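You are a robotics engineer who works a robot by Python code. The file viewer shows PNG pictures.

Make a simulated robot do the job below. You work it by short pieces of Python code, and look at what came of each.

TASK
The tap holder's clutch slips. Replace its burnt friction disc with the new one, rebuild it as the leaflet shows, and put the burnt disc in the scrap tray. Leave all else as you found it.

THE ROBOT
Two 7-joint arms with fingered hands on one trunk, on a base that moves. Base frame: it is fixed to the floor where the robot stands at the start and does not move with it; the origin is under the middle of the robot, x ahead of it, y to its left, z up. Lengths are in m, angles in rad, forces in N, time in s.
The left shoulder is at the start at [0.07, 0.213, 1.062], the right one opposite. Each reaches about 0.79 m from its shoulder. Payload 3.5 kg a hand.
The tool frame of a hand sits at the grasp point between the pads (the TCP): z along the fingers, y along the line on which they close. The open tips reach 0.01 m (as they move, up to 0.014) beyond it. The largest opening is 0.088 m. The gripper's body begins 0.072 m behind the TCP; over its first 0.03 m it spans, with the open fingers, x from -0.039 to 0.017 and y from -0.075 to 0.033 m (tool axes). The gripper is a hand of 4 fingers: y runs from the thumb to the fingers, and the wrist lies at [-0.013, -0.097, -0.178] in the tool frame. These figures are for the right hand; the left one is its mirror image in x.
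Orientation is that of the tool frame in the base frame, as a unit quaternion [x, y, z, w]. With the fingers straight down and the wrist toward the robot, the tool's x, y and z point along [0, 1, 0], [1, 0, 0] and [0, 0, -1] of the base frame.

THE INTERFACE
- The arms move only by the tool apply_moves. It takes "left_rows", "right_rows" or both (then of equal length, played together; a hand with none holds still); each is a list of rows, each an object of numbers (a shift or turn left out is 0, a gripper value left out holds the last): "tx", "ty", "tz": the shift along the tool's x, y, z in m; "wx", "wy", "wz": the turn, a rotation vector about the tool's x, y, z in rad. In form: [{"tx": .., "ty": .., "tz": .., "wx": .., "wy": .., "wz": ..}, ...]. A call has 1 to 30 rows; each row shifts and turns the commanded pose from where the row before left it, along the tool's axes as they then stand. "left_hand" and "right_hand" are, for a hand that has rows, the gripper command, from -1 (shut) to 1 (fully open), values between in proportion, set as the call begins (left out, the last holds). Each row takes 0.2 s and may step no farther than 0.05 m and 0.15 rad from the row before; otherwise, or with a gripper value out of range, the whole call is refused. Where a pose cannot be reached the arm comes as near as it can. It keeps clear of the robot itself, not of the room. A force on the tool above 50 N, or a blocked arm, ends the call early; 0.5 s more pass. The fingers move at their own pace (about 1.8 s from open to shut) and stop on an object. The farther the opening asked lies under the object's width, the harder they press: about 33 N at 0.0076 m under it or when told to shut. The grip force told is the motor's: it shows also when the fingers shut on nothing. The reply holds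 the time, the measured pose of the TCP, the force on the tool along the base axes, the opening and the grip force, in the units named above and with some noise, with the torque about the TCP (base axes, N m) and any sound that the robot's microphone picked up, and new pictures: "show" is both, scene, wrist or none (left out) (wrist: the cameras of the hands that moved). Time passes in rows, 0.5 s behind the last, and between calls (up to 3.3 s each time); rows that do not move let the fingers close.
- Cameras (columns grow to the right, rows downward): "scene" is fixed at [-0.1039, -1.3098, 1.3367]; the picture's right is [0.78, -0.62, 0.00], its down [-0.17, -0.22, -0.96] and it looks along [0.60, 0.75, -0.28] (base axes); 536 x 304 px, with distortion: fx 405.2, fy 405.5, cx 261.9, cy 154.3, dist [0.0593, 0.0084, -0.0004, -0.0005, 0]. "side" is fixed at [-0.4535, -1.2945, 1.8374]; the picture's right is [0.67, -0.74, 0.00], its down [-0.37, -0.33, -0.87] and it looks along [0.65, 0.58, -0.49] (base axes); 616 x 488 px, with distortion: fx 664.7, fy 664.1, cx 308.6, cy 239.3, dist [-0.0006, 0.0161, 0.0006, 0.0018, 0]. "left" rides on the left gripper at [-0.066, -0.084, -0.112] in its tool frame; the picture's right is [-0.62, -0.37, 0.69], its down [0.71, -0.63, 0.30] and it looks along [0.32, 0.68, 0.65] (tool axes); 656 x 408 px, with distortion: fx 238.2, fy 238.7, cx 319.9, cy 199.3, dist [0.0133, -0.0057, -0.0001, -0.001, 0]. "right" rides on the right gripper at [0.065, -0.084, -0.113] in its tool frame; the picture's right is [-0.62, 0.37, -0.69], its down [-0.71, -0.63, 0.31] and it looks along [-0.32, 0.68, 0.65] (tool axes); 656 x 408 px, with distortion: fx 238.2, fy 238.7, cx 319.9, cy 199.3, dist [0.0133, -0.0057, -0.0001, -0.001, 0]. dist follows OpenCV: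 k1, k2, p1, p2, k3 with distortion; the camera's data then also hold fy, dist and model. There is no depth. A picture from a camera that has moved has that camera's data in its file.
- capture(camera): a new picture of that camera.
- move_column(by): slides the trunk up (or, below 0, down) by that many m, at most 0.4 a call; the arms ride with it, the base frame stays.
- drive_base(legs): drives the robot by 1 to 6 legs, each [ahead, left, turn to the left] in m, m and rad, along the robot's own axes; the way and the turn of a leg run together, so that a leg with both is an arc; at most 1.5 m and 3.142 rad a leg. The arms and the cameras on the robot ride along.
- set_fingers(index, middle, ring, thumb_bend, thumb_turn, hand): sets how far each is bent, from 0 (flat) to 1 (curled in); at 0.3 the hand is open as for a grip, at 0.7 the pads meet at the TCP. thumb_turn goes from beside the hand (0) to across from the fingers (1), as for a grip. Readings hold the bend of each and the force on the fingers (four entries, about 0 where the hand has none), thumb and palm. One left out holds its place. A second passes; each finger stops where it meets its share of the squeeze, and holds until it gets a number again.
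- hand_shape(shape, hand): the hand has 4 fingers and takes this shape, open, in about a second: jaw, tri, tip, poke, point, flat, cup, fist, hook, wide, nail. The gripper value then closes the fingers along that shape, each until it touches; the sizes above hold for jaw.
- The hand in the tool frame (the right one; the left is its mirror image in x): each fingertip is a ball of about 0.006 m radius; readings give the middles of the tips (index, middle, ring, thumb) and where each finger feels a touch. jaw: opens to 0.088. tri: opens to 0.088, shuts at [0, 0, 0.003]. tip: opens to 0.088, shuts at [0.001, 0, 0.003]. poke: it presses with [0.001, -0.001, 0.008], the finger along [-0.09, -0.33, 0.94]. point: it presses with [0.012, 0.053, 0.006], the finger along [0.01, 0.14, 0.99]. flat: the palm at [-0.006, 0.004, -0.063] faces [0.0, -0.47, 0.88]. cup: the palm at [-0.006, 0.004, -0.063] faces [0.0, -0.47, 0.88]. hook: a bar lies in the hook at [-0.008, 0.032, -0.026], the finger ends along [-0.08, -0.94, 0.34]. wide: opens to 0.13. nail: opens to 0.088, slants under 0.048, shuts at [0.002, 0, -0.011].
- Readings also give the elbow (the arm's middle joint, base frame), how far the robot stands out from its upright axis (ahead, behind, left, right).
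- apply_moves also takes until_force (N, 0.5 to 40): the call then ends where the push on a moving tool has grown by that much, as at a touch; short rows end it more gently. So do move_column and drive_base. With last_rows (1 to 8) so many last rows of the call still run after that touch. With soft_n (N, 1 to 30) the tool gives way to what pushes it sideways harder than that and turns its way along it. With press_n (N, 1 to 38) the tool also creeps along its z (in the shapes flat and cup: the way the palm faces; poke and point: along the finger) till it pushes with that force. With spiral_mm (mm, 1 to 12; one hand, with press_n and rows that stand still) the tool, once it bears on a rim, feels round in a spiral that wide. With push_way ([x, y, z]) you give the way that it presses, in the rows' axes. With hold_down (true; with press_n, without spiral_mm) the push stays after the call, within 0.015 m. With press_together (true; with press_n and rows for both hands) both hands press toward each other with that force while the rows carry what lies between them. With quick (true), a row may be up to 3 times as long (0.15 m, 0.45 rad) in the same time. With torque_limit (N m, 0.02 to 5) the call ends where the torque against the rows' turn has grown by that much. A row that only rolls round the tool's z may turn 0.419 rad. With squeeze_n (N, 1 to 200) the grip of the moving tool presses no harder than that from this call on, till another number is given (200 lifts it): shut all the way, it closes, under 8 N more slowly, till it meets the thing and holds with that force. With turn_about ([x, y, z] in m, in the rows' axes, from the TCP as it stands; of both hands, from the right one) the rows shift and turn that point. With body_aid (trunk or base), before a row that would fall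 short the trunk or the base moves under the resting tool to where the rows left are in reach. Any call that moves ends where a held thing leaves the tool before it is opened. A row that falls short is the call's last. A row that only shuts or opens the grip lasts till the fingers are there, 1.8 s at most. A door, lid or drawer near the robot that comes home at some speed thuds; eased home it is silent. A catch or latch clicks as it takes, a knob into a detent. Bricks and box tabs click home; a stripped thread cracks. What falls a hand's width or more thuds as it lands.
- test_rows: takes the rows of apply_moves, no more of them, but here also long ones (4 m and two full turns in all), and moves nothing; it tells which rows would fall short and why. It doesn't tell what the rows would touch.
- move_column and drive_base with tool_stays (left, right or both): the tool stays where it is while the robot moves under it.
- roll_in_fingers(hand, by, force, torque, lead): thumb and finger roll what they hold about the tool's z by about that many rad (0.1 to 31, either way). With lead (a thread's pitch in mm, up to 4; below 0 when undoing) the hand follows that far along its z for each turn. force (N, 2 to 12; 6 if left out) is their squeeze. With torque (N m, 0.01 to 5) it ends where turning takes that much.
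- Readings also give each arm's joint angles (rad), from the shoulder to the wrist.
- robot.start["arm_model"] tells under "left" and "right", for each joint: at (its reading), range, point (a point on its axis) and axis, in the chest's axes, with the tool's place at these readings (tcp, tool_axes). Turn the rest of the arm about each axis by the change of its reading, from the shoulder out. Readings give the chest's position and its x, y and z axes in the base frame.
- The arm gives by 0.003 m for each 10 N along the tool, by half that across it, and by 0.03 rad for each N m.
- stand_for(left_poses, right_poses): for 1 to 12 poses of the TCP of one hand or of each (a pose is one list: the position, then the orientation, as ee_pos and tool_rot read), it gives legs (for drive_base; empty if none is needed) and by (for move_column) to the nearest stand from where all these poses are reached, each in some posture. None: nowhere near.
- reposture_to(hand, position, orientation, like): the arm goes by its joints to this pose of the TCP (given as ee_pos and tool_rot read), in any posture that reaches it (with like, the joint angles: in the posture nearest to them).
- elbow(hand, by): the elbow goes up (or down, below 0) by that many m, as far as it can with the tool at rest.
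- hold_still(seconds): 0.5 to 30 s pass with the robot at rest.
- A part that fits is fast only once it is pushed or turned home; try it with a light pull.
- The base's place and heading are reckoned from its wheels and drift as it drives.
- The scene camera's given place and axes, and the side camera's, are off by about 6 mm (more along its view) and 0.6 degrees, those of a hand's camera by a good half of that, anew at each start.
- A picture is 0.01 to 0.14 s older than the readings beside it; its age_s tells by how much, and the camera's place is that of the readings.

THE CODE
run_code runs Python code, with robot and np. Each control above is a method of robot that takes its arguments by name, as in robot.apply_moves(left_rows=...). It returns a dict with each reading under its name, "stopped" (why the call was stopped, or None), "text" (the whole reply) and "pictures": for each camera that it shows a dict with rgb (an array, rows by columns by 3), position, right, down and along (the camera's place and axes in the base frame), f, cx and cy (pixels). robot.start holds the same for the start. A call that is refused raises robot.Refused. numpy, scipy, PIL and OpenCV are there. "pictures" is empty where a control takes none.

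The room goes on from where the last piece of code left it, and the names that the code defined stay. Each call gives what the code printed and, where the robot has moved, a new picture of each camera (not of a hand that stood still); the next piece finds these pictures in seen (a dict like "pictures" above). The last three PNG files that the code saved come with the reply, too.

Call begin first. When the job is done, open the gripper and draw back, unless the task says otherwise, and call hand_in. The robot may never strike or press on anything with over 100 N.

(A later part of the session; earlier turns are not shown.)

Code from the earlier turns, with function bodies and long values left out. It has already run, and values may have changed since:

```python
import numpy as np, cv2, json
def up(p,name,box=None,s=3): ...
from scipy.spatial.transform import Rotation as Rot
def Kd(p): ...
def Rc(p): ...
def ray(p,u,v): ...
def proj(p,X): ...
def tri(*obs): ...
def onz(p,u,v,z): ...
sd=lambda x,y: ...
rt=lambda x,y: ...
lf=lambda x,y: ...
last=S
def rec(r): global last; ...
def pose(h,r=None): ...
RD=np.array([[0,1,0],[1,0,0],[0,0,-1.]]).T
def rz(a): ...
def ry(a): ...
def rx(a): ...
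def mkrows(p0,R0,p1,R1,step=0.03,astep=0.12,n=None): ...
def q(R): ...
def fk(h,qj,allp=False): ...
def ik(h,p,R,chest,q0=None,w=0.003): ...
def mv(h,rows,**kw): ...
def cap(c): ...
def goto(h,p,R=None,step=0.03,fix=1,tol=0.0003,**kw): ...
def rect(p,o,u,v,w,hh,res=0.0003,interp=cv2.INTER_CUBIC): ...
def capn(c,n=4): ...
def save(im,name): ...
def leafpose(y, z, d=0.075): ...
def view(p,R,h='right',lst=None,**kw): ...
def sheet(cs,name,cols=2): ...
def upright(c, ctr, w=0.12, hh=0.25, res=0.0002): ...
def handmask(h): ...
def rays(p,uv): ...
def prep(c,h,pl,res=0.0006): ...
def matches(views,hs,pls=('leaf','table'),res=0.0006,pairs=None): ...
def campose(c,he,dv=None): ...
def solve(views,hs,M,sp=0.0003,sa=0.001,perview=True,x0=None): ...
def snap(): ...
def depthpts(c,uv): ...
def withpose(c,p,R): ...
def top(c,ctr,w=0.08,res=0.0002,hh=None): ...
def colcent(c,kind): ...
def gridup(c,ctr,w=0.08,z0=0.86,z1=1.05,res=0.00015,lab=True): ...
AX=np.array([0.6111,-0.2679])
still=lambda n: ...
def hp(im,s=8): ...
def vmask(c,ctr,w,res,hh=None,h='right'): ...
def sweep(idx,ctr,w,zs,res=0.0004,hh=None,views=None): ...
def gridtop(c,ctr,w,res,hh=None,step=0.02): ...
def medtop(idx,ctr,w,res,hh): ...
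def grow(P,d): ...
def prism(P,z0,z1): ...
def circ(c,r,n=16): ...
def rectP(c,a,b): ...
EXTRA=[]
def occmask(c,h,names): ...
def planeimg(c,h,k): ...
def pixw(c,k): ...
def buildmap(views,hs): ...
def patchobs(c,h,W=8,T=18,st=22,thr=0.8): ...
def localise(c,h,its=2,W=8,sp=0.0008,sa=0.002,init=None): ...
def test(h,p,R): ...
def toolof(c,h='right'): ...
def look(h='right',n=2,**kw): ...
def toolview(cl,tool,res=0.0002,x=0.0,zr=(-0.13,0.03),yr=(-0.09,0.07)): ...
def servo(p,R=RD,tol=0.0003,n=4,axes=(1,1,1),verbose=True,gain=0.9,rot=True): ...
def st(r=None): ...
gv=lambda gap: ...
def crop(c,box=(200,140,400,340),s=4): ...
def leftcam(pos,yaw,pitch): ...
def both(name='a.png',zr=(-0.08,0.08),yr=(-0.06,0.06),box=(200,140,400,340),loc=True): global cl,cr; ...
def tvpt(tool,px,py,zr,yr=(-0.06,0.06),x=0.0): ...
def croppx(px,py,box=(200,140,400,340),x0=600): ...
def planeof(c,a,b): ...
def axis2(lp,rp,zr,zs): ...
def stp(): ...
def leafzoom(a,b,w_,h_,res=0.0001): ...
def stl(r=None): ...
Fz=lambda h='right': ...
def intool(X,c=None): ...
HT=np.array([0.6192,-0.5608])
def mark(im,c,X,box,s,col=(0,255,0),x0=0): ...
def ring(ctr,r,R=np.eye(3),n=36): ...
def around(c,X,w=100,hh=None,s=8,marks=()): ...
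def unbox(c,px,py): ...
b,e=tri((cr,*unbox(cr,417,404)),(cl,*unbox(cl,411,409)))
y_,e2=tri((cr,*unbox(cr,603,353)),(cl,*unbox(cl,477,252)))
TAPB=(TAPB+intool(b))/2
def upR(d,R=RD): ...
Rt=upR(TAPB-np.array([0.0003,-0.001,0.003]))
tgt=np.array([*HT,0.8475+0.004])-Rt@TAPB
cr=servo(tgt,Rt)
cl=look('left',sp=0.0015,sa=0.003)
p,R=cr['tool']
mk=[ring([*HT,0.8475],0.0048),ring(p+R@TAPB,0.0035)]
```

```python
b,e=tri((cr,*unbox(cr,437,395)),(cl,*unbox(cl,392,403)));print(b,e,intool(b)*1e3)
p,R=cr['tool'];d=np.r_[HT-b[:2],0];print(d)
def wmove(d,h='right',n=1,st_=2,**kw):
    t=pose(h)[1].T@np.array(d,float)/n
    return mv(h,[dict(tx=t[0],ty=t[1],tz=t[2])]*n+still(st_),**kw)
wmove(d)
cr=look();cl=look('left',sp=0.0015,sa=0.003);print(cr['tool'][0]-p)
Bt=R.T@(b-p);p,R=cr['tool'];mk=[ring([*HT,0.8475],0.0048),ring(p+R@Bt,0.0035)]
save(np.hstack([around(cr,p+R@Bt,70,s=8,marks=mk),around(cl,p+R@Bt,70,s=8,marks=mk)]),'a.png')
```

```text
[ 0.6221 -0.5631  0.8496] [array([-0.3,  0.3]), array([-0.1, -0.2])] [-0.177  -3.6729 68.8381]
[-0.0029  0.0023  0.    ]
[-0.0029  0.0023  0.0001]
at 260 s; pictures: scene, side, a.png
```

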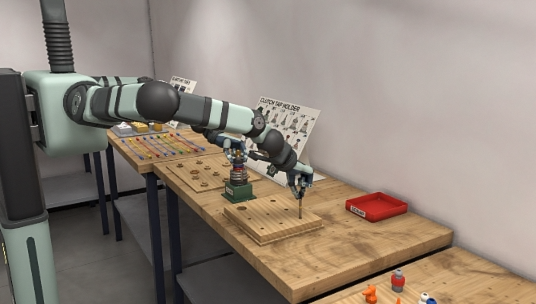

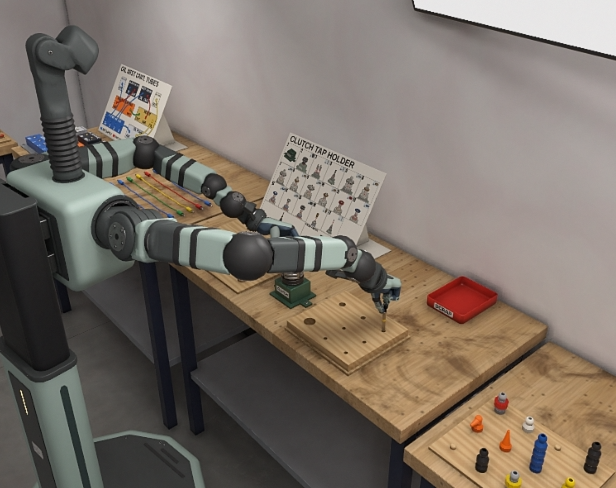

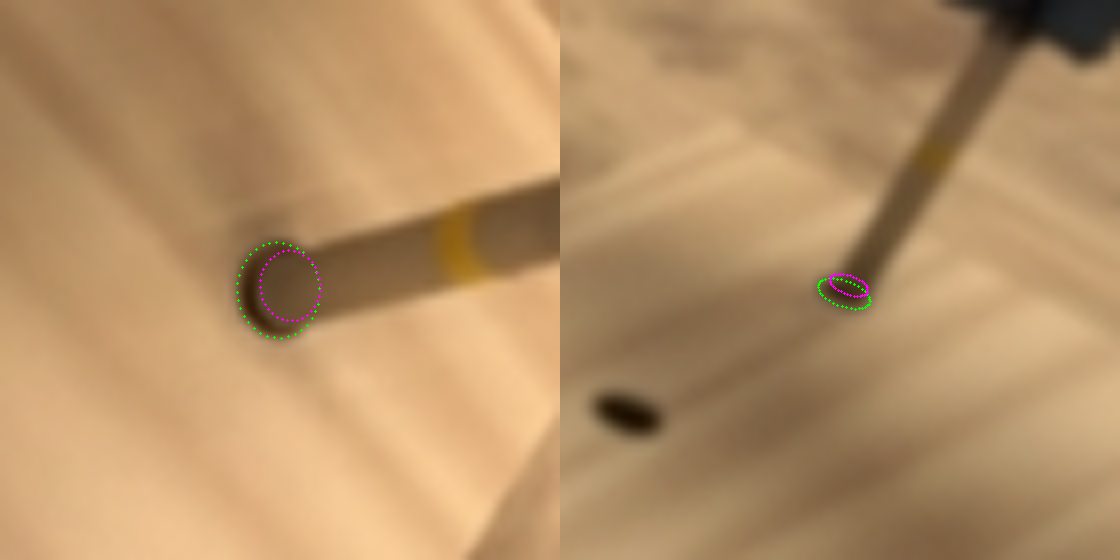

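```python
b,e=tri((cr,*unbox(cr,281,287)),(cl,*unbox(cl,297,279)));print(b,e,intool(b)*1e3)
d=np.r_[HT-b[:2],0]*0.7;print(d)
wmove(d+[0,0,-0.001],st_=0)
r=wmove([0,0,-0.008],n=8,st_=3,until_force=2);st()
cr=look();cl=look('left',sp=0.0015,sa=0.003);print(cr['tool'][0])
mk=[ring([*HT,0.8475],0.0048)]
save(np.hstack([around(cr,[*HT,0.86],70,s=8,marks=mk),around(cl,[*HT,0.86],70,s=8,marks=mk)]),'a.png')
```

```text
[ 0.6176 -0.5591  0.8522] [array([ 0.6, -0.5]), array([0.2, 0.3])] [ 1.333  -5.0065 66.1414]
[ 0.0011 -0.0012  0.    ]
pos [0.6179, -0.5591, 0.9073] F [-0.36, -0.1, 0.03] T [0.0, -0.03, 0.01] gap 0.0034 grip 5.5 ff [4.9, 0.0, 0.0, 0.1, 5.3, 0.0] tips [[1.2, 7.2, 3.6], [-7.2, -1.9, -47.7], [0.4, -10.3, 3.2]] stop None [('left_touch', [[0.0002, 0.0165, 0.0037], None, None, [0.0017, -0.0182, 0.0025]]), ('right_touch', [[-0.001, 0.0041, 0.0029], None, None, [0.0004, -0.0048, 0.0033]])]
[ 0.6176 -0.5591  0.9088]
at 263 s; pictures: scene, right, side, a.png
```

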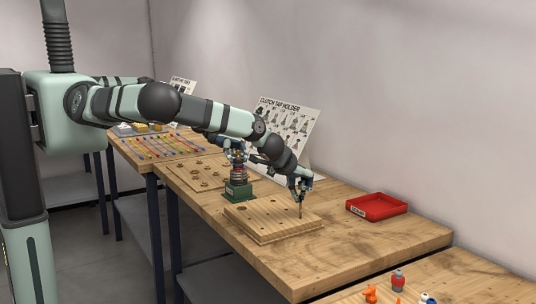

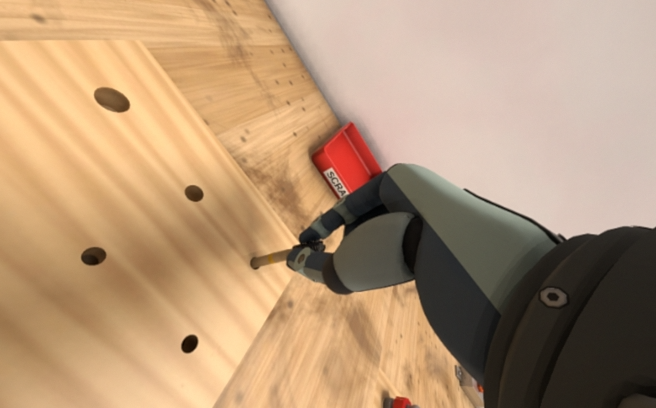

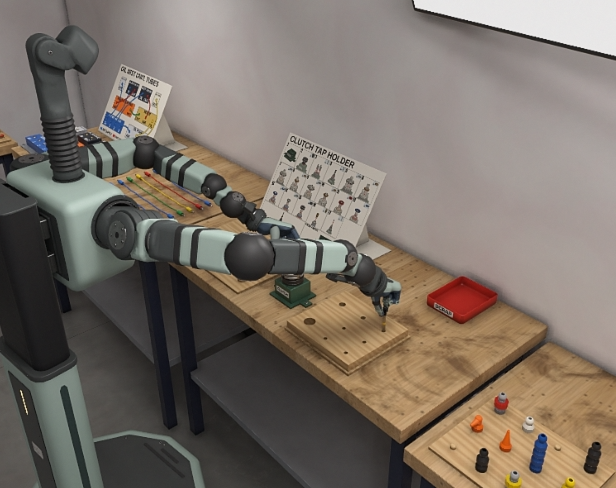

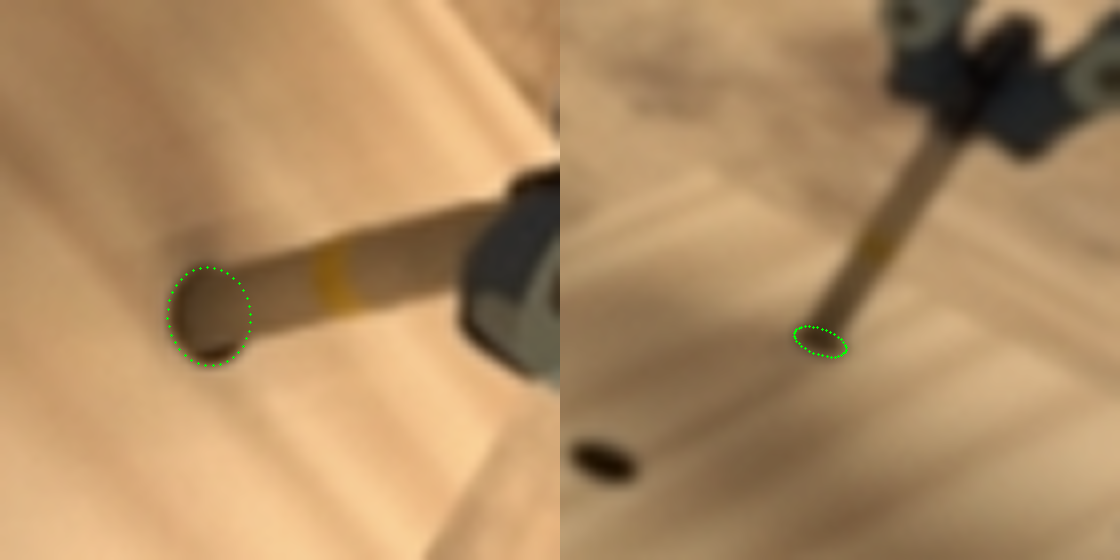

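```python
wmove([0.0015,-0.001,-0.002],n=2,st_=0)
r=wmove([0,0,-0.02],n=14,st_=3,until_force=2.0);st()
cr=look();print(cr['tool'][0])
if r['stopped']:
    r=mv('right',still(6),right_hand=gv(0.035));st()
    r=wmove([0,0,0.04],n=4)
    cr=look();cl=look('left',sp=0.0015,sa=0.003)
save(np.hstack([around(cr,[*HT,0.88],100,s=6,marks=mk),around(cl,[*HT,0.88],100,s=6,marks=mk)]),'a.png')
```

```text
STOPPED: stopped in row 10 (right hand): the force on the tool changed by as much as was asked; the commanded pose now lies on the row's line, as far along as the tool got
pos [0.6196, -0.5599, 0.8964] F [-0.2, -0.5, 1.1] T [0.01, 0.01, 0.0] gap 0.0031 grip 7.1 ff [5.3, 0.1, 0.0, 0.0, 5.9, 0.0] tips [[1.9, 7.7, 3.8], [-6.5, -1.6, -49.1], [-0.3, -9.4, 3.2]] stop stopped in row 10 (right hand): the force on the tool changed by as much as was asked; the commanded pose now lies on the row's line, as far along as the tool got [('left_touch', [[-0.0004, 0.0159, 0.004], None, None, [0.0013, -0.0189, 0.0016]]), ('right_touch', [[-0.0004, 0.0034, 0.0043], None, None, [-0.0001, -0.0048, 0.0035]])]
[ 0.6194 -0.5606  0.8966]
pos [0.6197, -0.56, 0.8964] F [0.05, -0.09, 0.12] T [0.0, 0.0, -0.01] gap 0.0357 grip 0.1 ff [0.0, 0.1, 0.0, 0.0, 0.1, 0.0] tips [[0.1, 23.0, 2.3], [-6.7, -3.5, -39.8], [-0.7, -24.7, 3.1]] stop None [('left_touch', [[0.0003, 0.0158, 0.0039], None, None, [0.0007, -0.0188, 0.0012]])]
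at 271 s; pictures: scene, right, side, a.png
```

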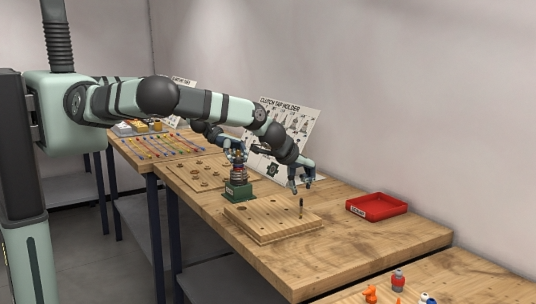

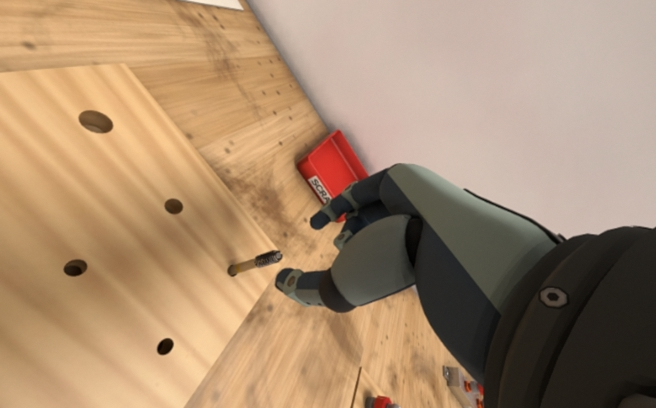

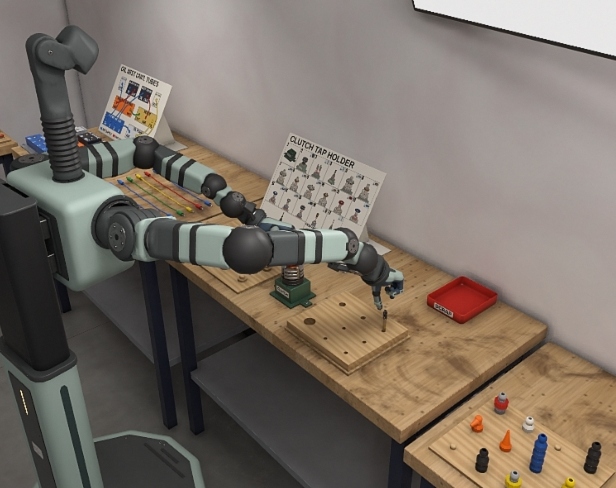

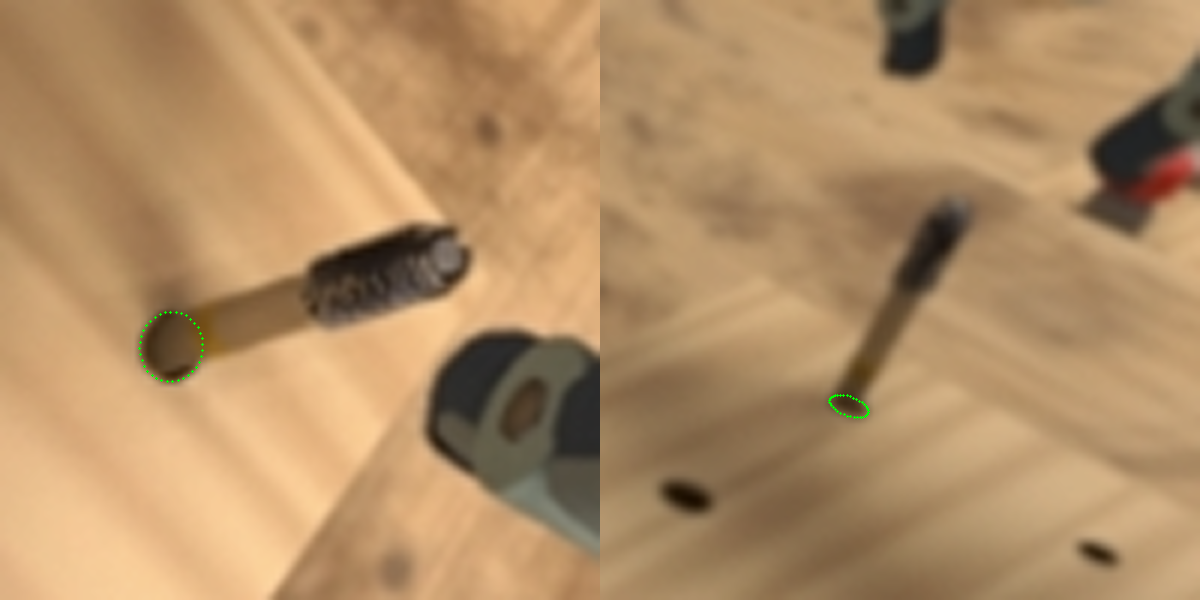

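```python
EXTRA[:]=[prism(circ(HT,0.009),0.847,0.912)]
r=goto('right',[0.612,-0.50,1.04],RD,fix=0)
r=rec(robot.hand_shape(shape='tri',hand='right'))
RC=rz(28)@RD
r=goto('right',[0.612,-0.33,1.045],RC,fix=0,right_hand=gv(0.03))
GC=np.array([AX[0]+0.0005,AX[1],0.979])-RC@np.array([-0.0003,0.0012,0])
print(test('right',GC+[0,0,0.05],RC))
r=goto('right',GC+[0,0,0.05],RC,fix=0,until_force=3);st()
print(test('right',GC,RC))
r=goto('right',GC+[0,0,0.015],RC,fix=0,until_force=2);st();stl()
cr=look();cl=look('left',sp=0.0015,sa=0.003);print(cr['tool'][0],cr['inf'])
```

```text
every row is in reach
right fingertips at the last pose, as now bent (base frame): [[0.626, -0.252, 1.026], [0.633, -0.265, 1.026], [0.615, -0.29, 1.074], [0.593, -0.278, 1.025]]
pos [0.6127, -0.2656, 1.0296] F [-0.15, 0.33, -0.3] T [-0.04, -0.01, 0.04] gap 0.0287 grip 0.0 ff [0.1, 0.0, 0.1, 0.0, 0.0, 0.1] tips [[6.8, 21.1, 2.5], [-7.0, 20.6, 3.0], [-0.1, -21.6, 3.1]] stop None [('left_touch', [[-0.0001, 0.0159, 0.004], None, None, [0.0008, -0.0169, 0.0026]])]
every row is in reach
right fingertips at the last pose, as now bent (base frame): [[0.624, -0.255, 0.975], [0.631, -0.267, 0.975], [0.613, -0.292, 1.024], [0.589, -0.281, 0.975]]
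pos [0.6084, -0.2705, 0.9929] F [0.3, -0.37, 0.3] T [0.01, 0.0, 0.0] gap 0.0287 grip 0.1 ff [0.0, 0.0, 0.1, 0.0, 0.0, 0.1] tips [[6.8, 21.1, 2.5], [-7.0, 20.6, 3.0], [-0.1, -21.6, 3.1]] stop None [('left_touch', [[0.0001, 0.0158, 0.0043], None, None, [0.0007, -0.017, 0.0019]])]
L pos [0.613, -0.2656, 0.9475] F [-1.5, 0.45, 0.76] gap 0.0238 ff [20.4, 0.0, 0.1, 0.0, 21.6, 0.0] tips [[0.1, 18.9, 2.5], [0.0, -21.0, 2.6]] stop None [[0.0001, 0.0158, 0.0043], None, None, [0.0007, -0.017, 0.0019]]
[ 0.6089 -0.2714  0.9937] {'n': 1087, 'sd': 0.19, 'rms': 0.084, 'd': array([-0.3, -0.3, -0.7, -0.7, -1.4,  1.2])}
at 281 s; pictures: scene, right, side
```

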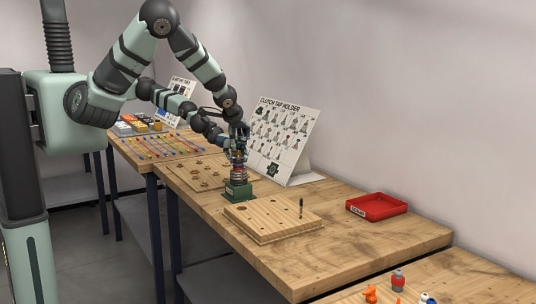

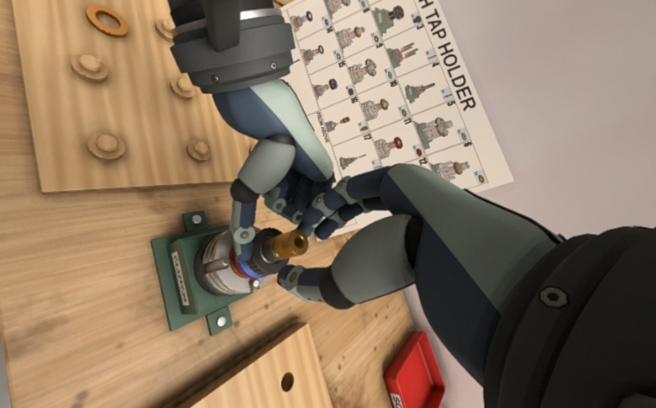

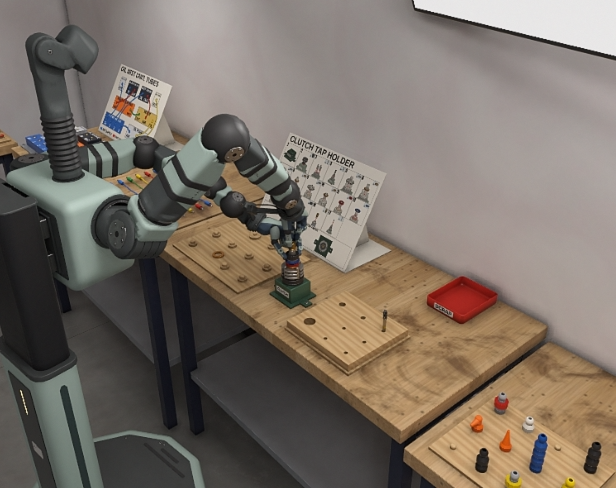

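```python
servo(GC+[0,0,0.015],RC,n=2)
r=wmove([0,0,-0.015],n=5,until_force=2);st()
cr=servo(GC,RC,n=3);cl=look('left',sp=0.0015,sa=0.003)
p,R=cr['tool'];ctr=p+R@np.array([-0.0003,0.0012,0]);mk=[ring([ctr[0],ctr[1],0.9845],0.0086)]
save(np.hstack([around(cr,ctr,90,s=8,marks=mk),around(cl,ctr,90,s=8,marks=mk)]),'a.png')
```

```text
servo 2 err mm [0.09 0.16 0.23] mrad [ 8.  -0.2  4.1] sd 0.2
pos [0.6115, -0.268, 0.9796] F [-0.25, -0.03, -0.5] T [0.03, 0.02, 0.02] gap 0.0287 grip 0.0 ff [0.0, 0.0, 0.1, 0.0, 0.1, 0.1] tips [[6.8, 21.1, 2.5], [-7.0, 20.6, 3.0], [-0.1, -21.6, 3.1]] stop None [('left_touch', [[0.0005, 0.0164, 0.0044], None, None, [0.0006, -0.0172, 0.0019]])]
servo 3 err mm [ 0.32  0.34 -0.75] mrad [-1.1 -1.   4.2] sd 0.19
at 286 s; pictures: scene, right, side, a.png
```

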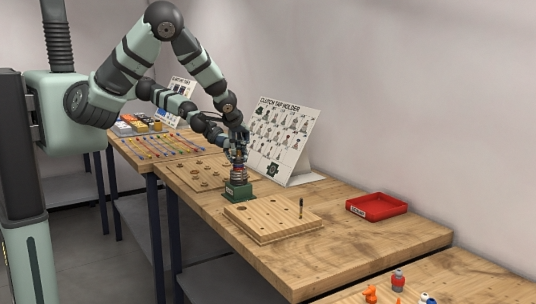

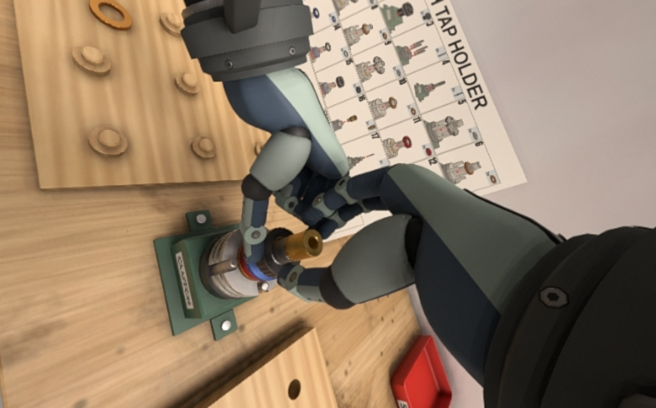

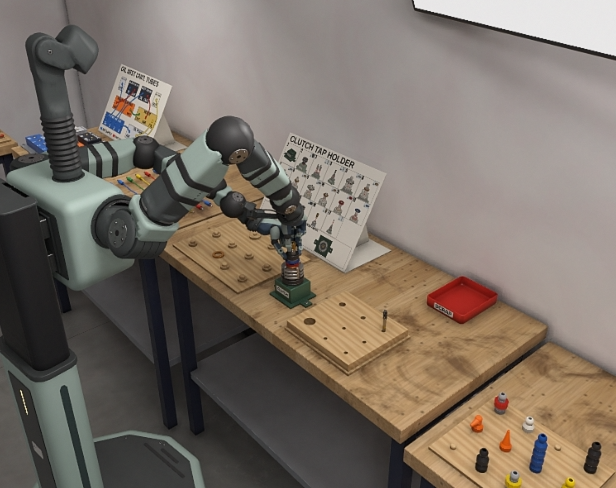

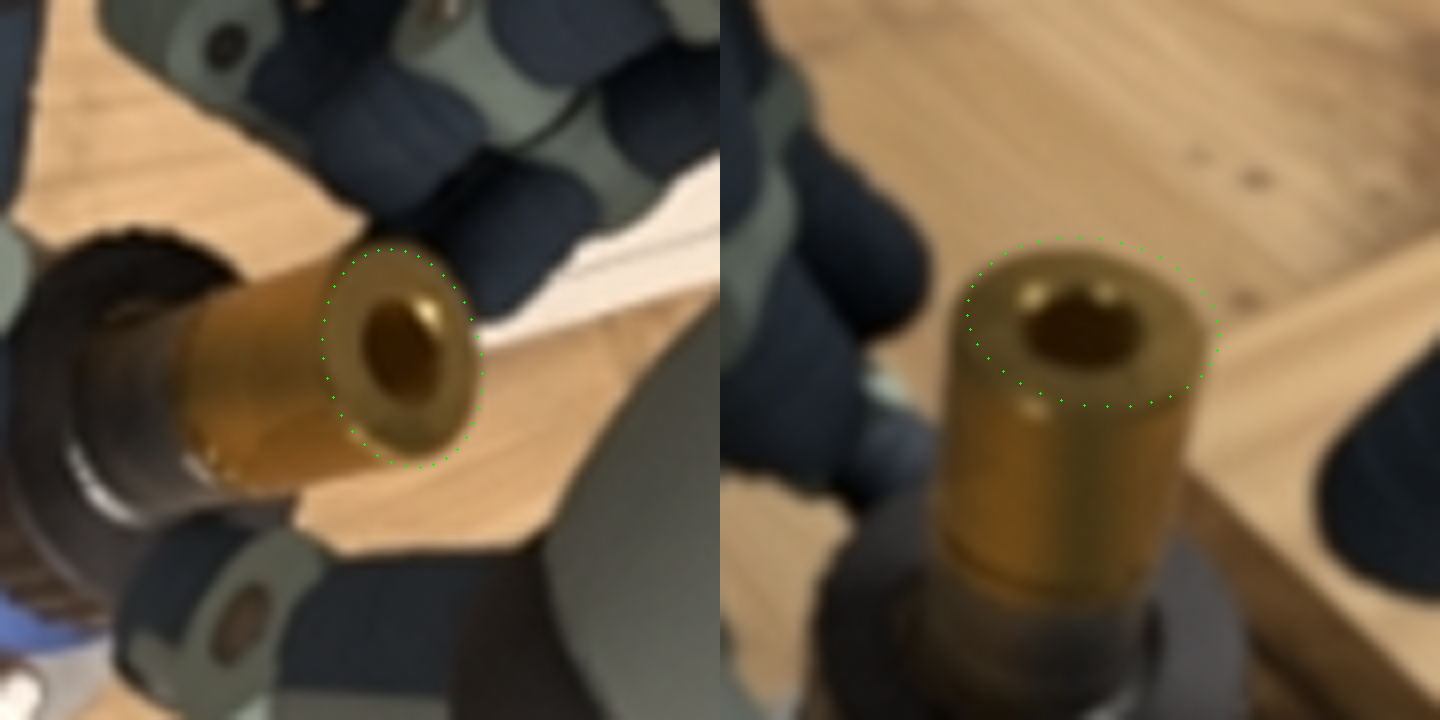

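```python
b,e=tri((cr,*unbox(cr,400,347)),(cl,*unbox(cl,358,327)));print(b,e,intool(b)*1e3)
r=mv('right',still(3),right_hand=gv(0.021),squeeze_n=16)
r=mv('right',still(9),right_hand=-1,squeeze_n=16);st();stl()
cr=look();COL0=cr
prev=0
for k in range(14):
    r=mv('right',[dict(tz=-0.001)]+still(3),until_force=12);stp();print('    left',r.get('left_mean force'),r['left_finger_gap'])
    if r['stopped'] or Fz()<-20 or (Fz()>prev+2.5): break
    prev=min(prev,Fz())
cl=look('left',sp=0.0015,sa=0.003);cr=look();st()
ctr=cr['tool'][0]
save(np.hstack([around(cr,ctr,90,s=8),around(cl,ctr,120,s=6)]),'a.png')
```

```text
[ 0.6118 -0.2675  0.9837] [array([-0.1,  0. ]), array([-0. , -0.1])] [ 0.0691  2.0339 -3.9514]
pos [0.6101, -0.2681, 0.9799] F [0.51, 0.86, -0.08] T [0.02, -0.02, -0.04] gap 0.008 grip 15.9 ff [8.5, 6.4, 0.1, 0.0, 14.5, 0.1] tips [[7.9, 10.0, 4.1], [-8.5, 10.7, 3.0], [0.1, -11.3, 2.5]] stop None [('left_touch', [[0.0003, 0.0157, 0.0033], None, None, [0.0011, -0.0184, 0.0021]]), ('right_touch', [[0.0059, 0.0074, 0.0042], [-0.0062, 0.0076, 0.0041], None, [0.0002, -0.0067, 0.0013]])]
L pos [0.6129, -0.2658, 0.9475] F [-1.75, 0.12, 0.53] gap 0.0238 ff [20.1, 0.1, 0.0, 0.0, 21.8, 0.1] tips [[0.1, 18.9, 2.5], [0.0, -21.0, 2.6]] stop None [[0.0003, 0.0157, 0.0033], None, None, [0.0011, -0.0184, 0.0021]]
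[0.6099, -0.268, 0.9802] [1.87, 0.28, -1.56] 0.0079 [8.5, 7.0, 0.0, 0.1, 14.0, 0.1] None []
    left [-1.92, -0.06, 0.82] 0.0238
[0.6096, -0.2681, 0.9802] [2.5, 0.47, -2.42] 0.008 [9.2, 7.2, 0.0, 0.1, 13.7, 0.0] None []
    left [-2.84, -0.1, 0.66] 0.0238
[0.6103, -0.2683, 0.9807] [1.15, 1.22, -4.23] 0.0079 [8.9, 6.2, 0.1, 0.0, 14.0, 0.0] None []
    left [-2.33, 0.03, 1.1] 0.0238
[0.6103, -0.2684, 0.9811] [1.99, 0.64, -6.6] 0.0079 [8.5, 6.6, 0.0, 0.0, 13.4, 0.0] None []
    left [-2.8, 0.23, 1.36] 0.0238
[0.6106, -0.2683, 0.9811] [2.4, -0.13, -6.97] 0.0076 [11.2, 11.6, 0.0, 0.0, 14.4, 0.1] None []
    left [-2.73, -0.23, 1.35] 0.0238
[0.6115, -0.2673, 0.9835] [1.32, 0.58, -0.3] 0.0075 [9.6, 9.0, 0.0, 0.0, 15.1, 0.1] None ['heard: pop']
    left [-1.95, -0.04, 0.53] 0.0238
pos [0.6115, -0.2673, 0.9835] F [1.32, 0.58, -0.3] T [-0.01, -0.08, -0.06] gap 0.0075 grip 15.9 ff [9.6, 9.0, 0.0, 0.0, 15.1, 0.1] tips [[8.5, 9.1, 2.8], [-5.6, 12.2, 2.8], [-0.5, -10.6, 1.4]] stop None [('left_touch', [[0.0008, 0.0157, 0.0031], None, None, [0.0013, -0.0179, 0.0019]]), ('right_touch', [[0.0057, 0.006, 0.0035], [-0.0042, 0.0098, 0.0055], None, [-0.0008, -0.0063, 0.0011]]), ('heard', 'pop')]
at 297 s; pictures: scene, right, side, a.png
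```

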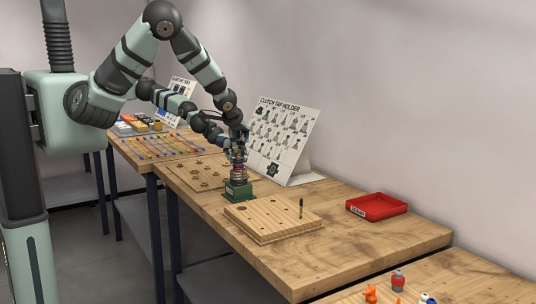

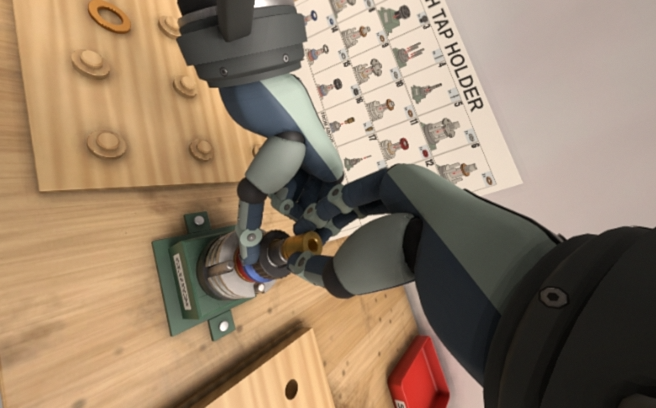

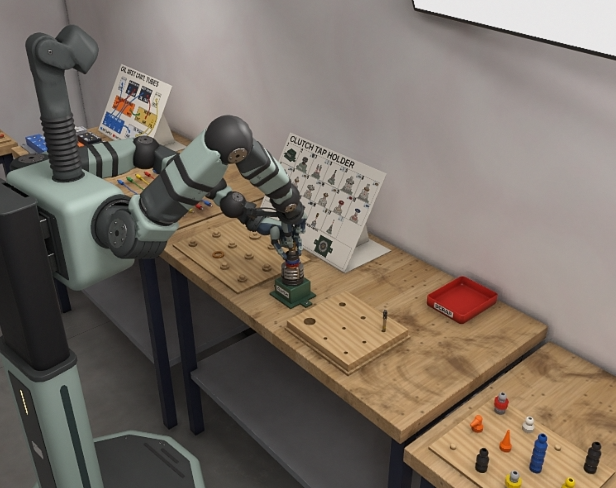

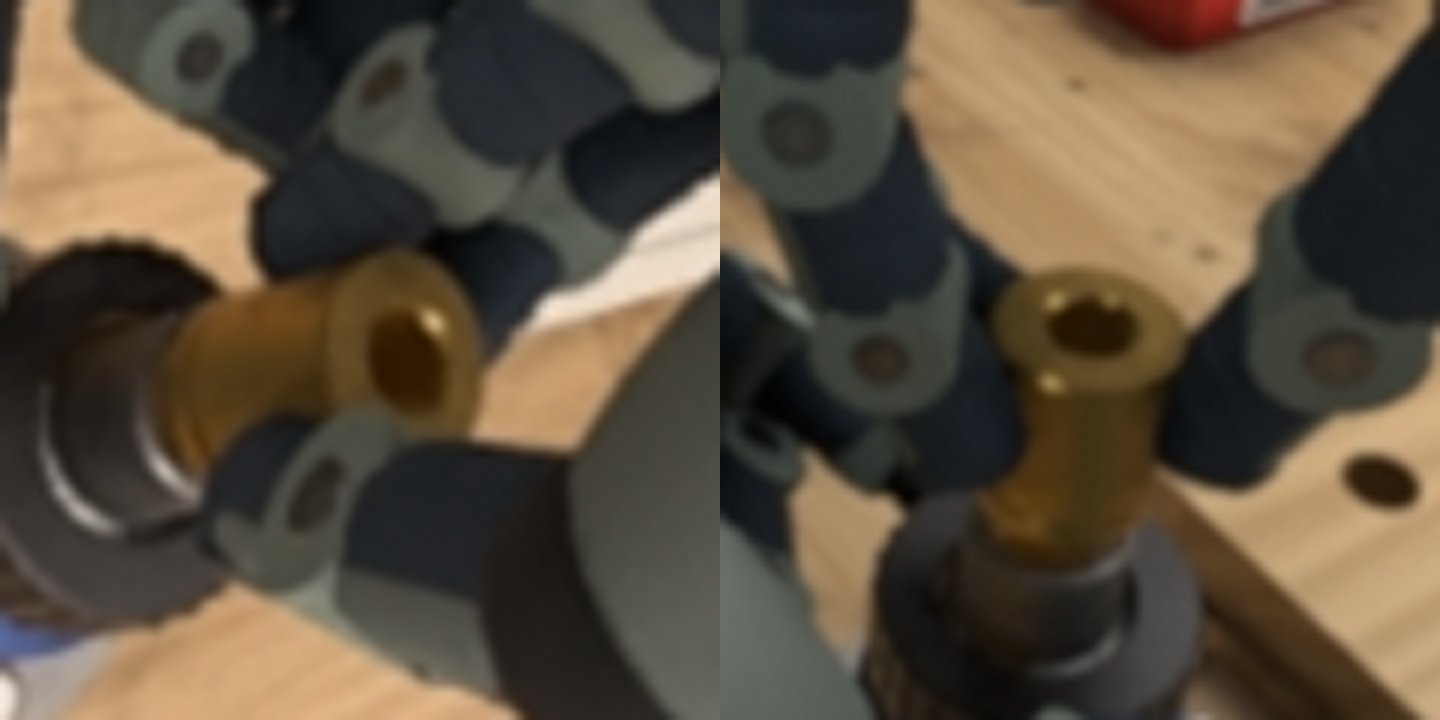

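```python
r=wmove([0.0005,0,0.008],n=4,st_=3,until_force=6);st()
r=wmove([0,0,0.02],n=6,st_=3,until_force=6);st()
cl=look('left',sp=0.0015,sa=0.003);cr=look();print(cr['tool'][0])
ctr=cr['tool'][0]-[0,0,0.015]
save(np.hstack([around(cr,ctr,100,s=8),around(cl,ctr,160,s=5)]),'a.png')
save(gridup(cl,cr['tool'][0][:2]+RC[:2,1]*0.0015,0.05,0.95,1.025,0.0001),'b.png')
```

```text
pos [0.6083, -0.2683, 0.9941] F [-0.05, 0.3, -0.23] T [-0.01, 0.0, 0.0] gap 0.0091 grip 15.8 ff [11.1, 7.9, 0.1, 0.0, 16.1, 0.0] tips [[8.3, 8.3, 2.8], [-6.5, 10.9, 3.8], [0.6, -10.8, 1.2]] stop None [('left_touch', [[-0.0001, 0.0157, 0.0039], None, None, [0.0006, -0.0174, 0.0026]]), ('right_touch', [[0.0073, 0.0058, 0.0037], [-0.0042, 0.0074, 0.0043], None, [0.001, -0.0085, 0.002]])]
pos [0.6101, -0.2695, 1.012] F [0.22, 0.07, -0.15] T [-0.03, -0.01, -0.02] gap 0.0087 grip 15.9 ff [11.0, 7.5, 0.0, 0.0, 15.7, 0.0] tips [[8.5, 10.0, 2.7], [-6.5, 10.9, 3.8], [1.5, -11.2, 1.9]] stop None [('left_touch', [[0.0004, 0.0162, 0.004], None, None, [0.0009, -0.0181, 0.002]]), ('right_touch', [[0.0069, 0.007, 0.0029], [-0.0034, 0.0086, 0.0044], None, [0.0022, -0.0083, 0.0017]])]
[ 0.6106 -0.2693  1.0126]
at 300 s; pictures: scene, right, side, a.png, b.png
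```

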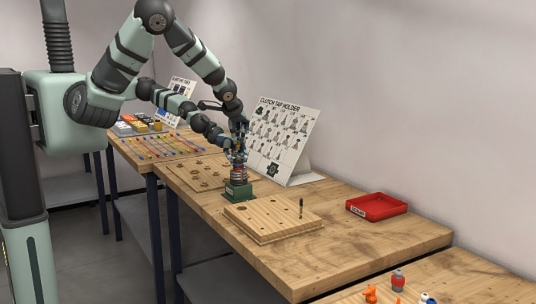

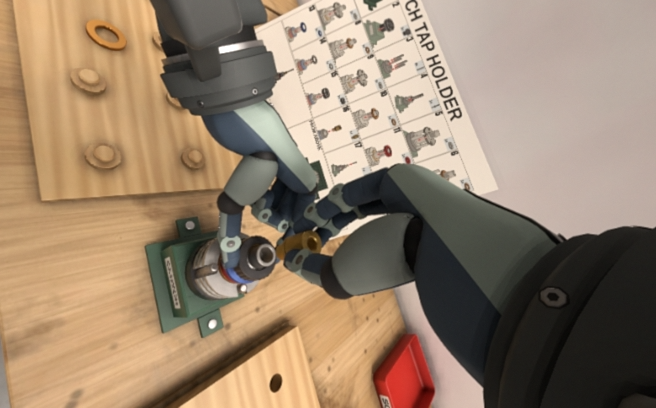

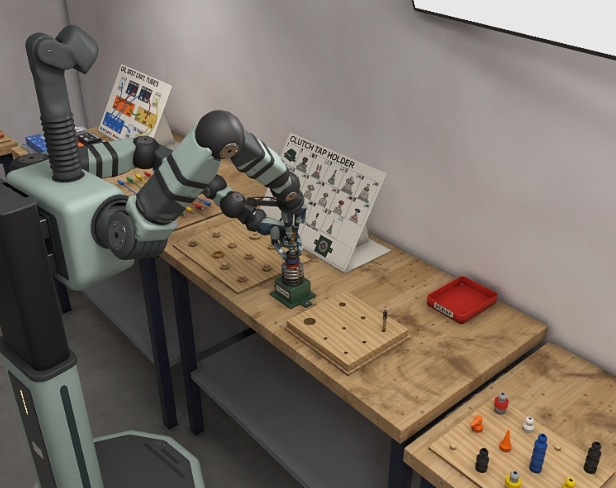

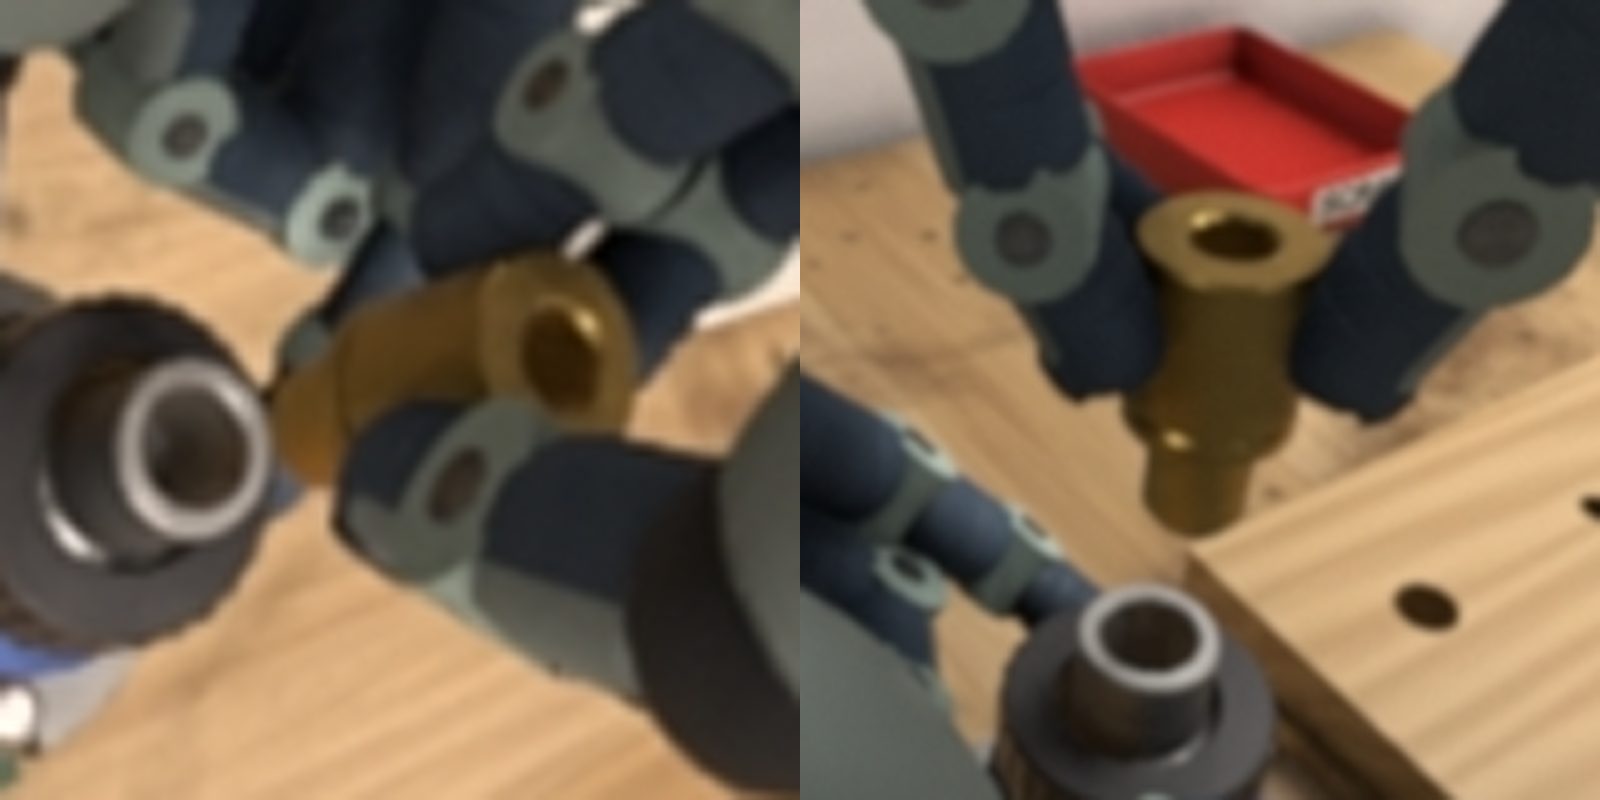

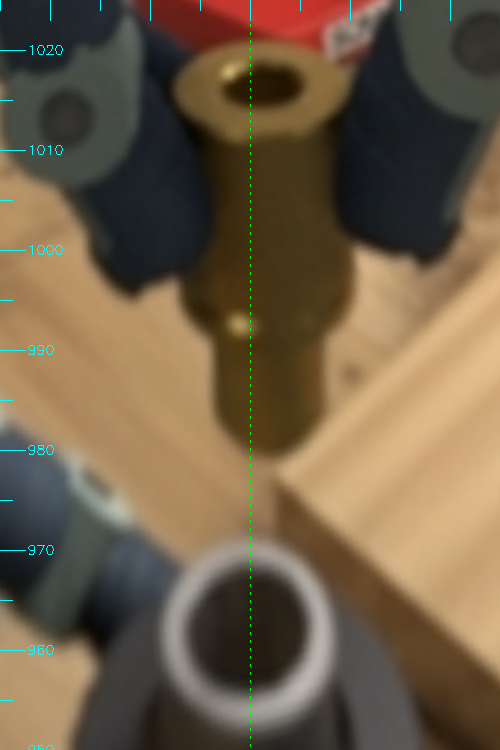

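```python
t_,e=tri((cr,*unbox(cr,558,355)),(cl,*unbox(cl,435,238)));b,e2=tri((cr,*unbox(cr,313,428)),(cl,*unbox(cl,397,503)));sp_,e3=tri((cr,*unbox(cr,192,449)),(cl,*unbox(cl,351,636)))
print(e,e2,intool(t_)*1e3,intool(b)*1e3,'spindle top',sp_,e3)
CT=intool(t_);CB=intool(b);HC=np.array([0.628,-0.4915])
Rt=upR(CB-CT,rz(15)@RD)
goto('right',[0.615,-0.36,1.02],RC,fix=0,step=0.015)
tgt=np.array([*HC,0.8475+0.004])-Rt@CB
goto('right',tgt+[0,0,0.04],Rt,fix=0,step=0.015);goto('right',tgt+[0,0,0.003],Rt,fix=0,until_force=2);cr=servo(tgt,Rt,n=3);cl=look('left',sp=0.0015,sa=0.003);st()
p,R=cr['tool'];mk=[ring([*HC,0.8475],0.00625),ring(p+R@CB,0.0055),ring(p+R@CT,0.0086)]
save(np.hstack([around(cr,p+R@CB,90,marks=mk),around(cl,p+R@CB,90,marks=mk)]),'a.png')
```

```text
[array([-0.1,  0.1]), array([-0.1, -0.2])] [array([-0.1,  0. ]), array([-0.1, -0.1])] [ 1.0548  0.1003 -4.7454] [ 1.4283 -1.0756 26.4701] spindle top [ 0.6115 -0.2679  0.9632] [array([-0.2,  0.1]), array([-0.1, -0.2])]
servo 3 err mm [ 1.5  -0.2  -0.07] mrad [-8.3 -2.8 -5.6] sd 0.2
pos [0.6276, -0.4929, 0.8775] F [0.01, 0.16, -0.59] T [-0.02, -0.04, -0.01] gap 0.0078 grip 15.9 ff [8.7, 8.4, 0.0, 0.1, 15.4, 0.1] tips [[8.8, 8.8, 3.6], [-6.5, 10.9, 3.8], [0.6, -11.9, 2.0]] stop None [('left_touch', [[0.0001, 0.0161, 0.0039], None, None, [0.0006, -0.0176, 0.0021]]), ('right_touch', [[0.0076, 0.0068, 0.0049], [-0.0039, 0.0076, 0.0036], None, [0.001, -0.0079, 0.0016]])]
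at 310 s; pictures: scene, right, side, a.png
```

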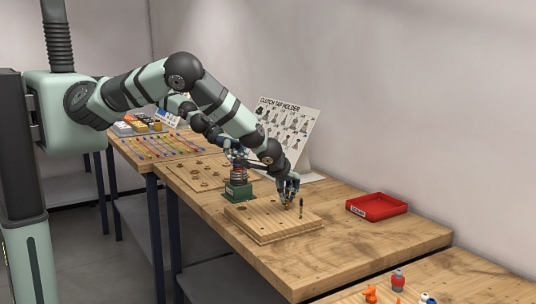

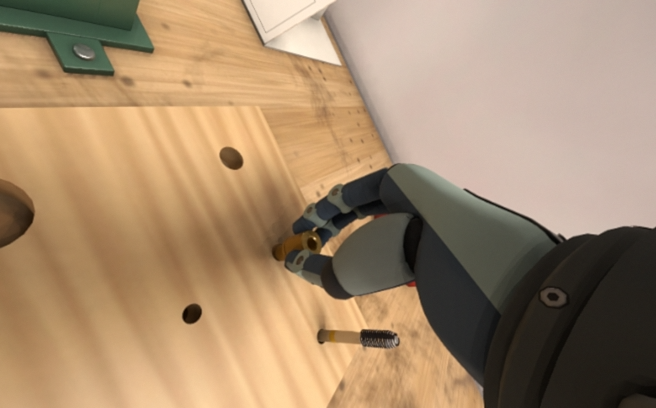

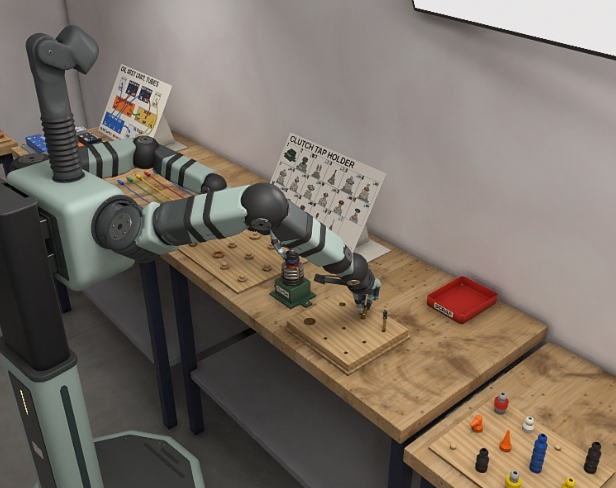

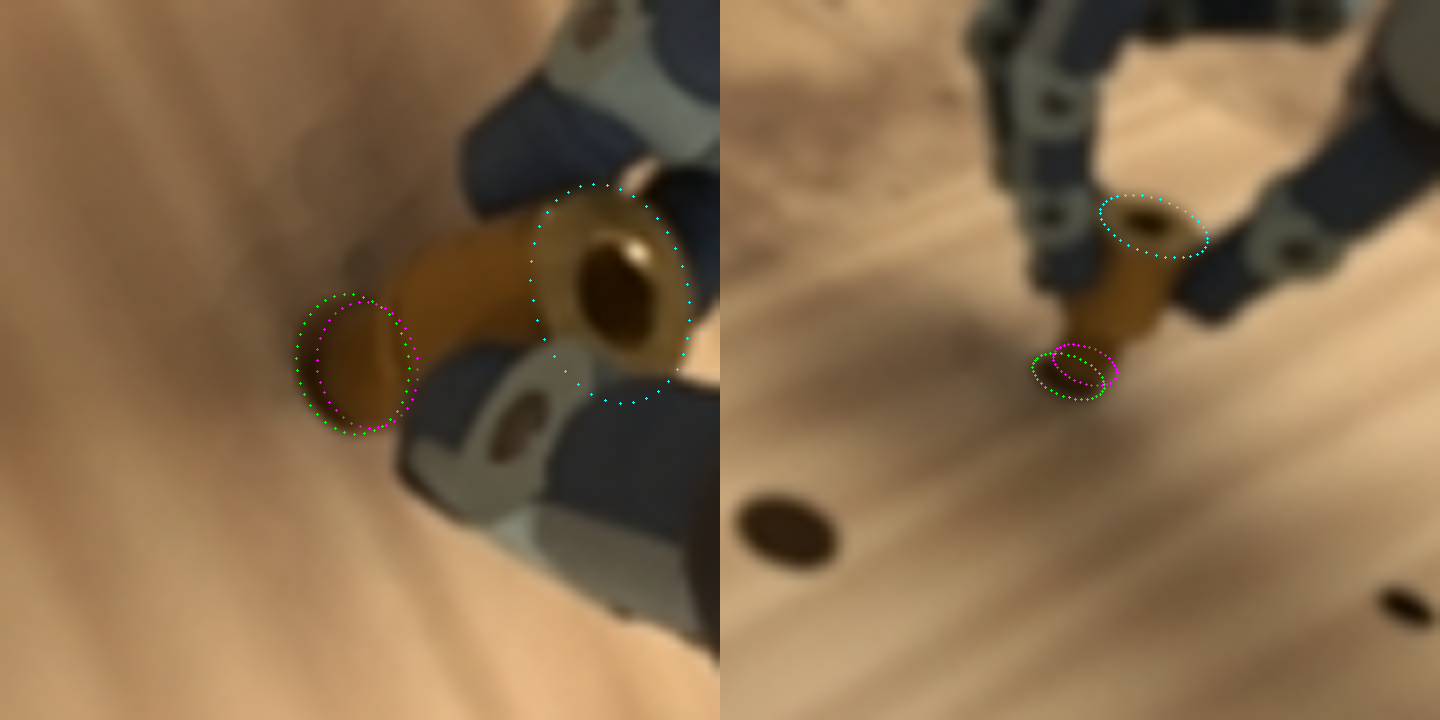

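```python
def servo(p,R=RD,tol=(0.0003,0.0003,0.0005),n=6,gain=0.8,rtol=0.012,log=False,off=np.zeros(3)):
    p=np.array(p,float);tol=np.array(tol)*np.ones(3)
    for k in range(n+1):
        c=look();p0,R0=c['tool'];e=p+R@off-(p0+R0@off);w=Rot.from_matrix(R0.T@R).as_rotvec()
        if log: print('  ',(e*1e3).round(2),(w*1e3).round(1),last['right_joint angles'])
        if c['inf']['sd']>0.8 or np.linalg.norm(p0-pose('right')[0])>0.004: print('bad loc',c['inf'],p0,pose('right')[0]);return c
        if ((abs(e)<tol).all() and np.linalg.norm(w)<rtol) or k==n: break
        t=R0.T@(e*gain*(abs(e)>tol*0.5));w=w*(np.linalg.norm(w)>rtol)*0.8
        r=mv('right',[dict(tx=t[0],ty=t[1],tz=t[2],wx=w[0],wy=w[1],wz=w[2])]+still(2))
        if r['stopped']: break
    print('servo',k,'err mm',(e*1e3).round(2),'mrad',(w*1e3).round(0),'sd',c['inf']['sd'])
    return c
cr=servo(tgt,Rt,log=True,off=CB)
r=wmove([0,0,-0.008],n=8,st_=3,until_force=2.5);st()
cr=look();print(cr['tool'][0]+cr['tool'][1]@CB)
```

```text
[ 1.72 -0.22 -0.06] [-8.3 -2.9 -5.5] [2.416, 0.974, -0.232, 1.525, -0.168, -0.271, -1.168]
   [-0.77 -0.6  -0.61] [-8.8 -3.2 -5.5] [2.407, 0.97, -0.222, 1.517, -0.166, -0.274, -1.162]
   [ 0.79 -0.2   0.32] [-8.6 -3.3 -5.2] [2.41, 0.972, -0.227, 1.52, -0.168, -0.272, -1.166]
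   [ 0.22  0.75 -0.68] [-8.3 -3.2 -5.6] [2.41, 0.972, -0.227, 1.517, -0.168, -0.278, -1.166]
   [-0.   -0.24 -0.37] [-8.6 -2.7 -5.3] [2.409, 0.97, -0.225, 1.518, -0.168, -0.274, -1.164]
servo 4 err mm [-0.   -0.24 -0.37] mrad [-9. -3. -5.] sd 0.2
pos [0.629, -0.4928, 0.8701] F [-0.48, 0.11, -0.13] T [-0.02, 0.03, -0.01] gap 0.0083 grip 16.1 ff [10.7, 8.7, 0.0, 0.0, 16.3, 0.0] tips [[7.7, 10.2, 4.9], [-6.5, 10.9, 3.8], [1.0, -12.2, 1.9]] stop None [('left_touch', [[-0.0001, 0.0163, 0.0027], None, None, [0.0009, -0.0182, 0.0021]]), ('right_touch', [[0.006, 0.0071, 0.0039], [-0.0043, 0.0083, 0.004], None, [0.0009, -0.0082, 0.0023]])]
[ 0.6284 -0.4914  0.8438]
at 316 s; pictures: scene, right, side
```

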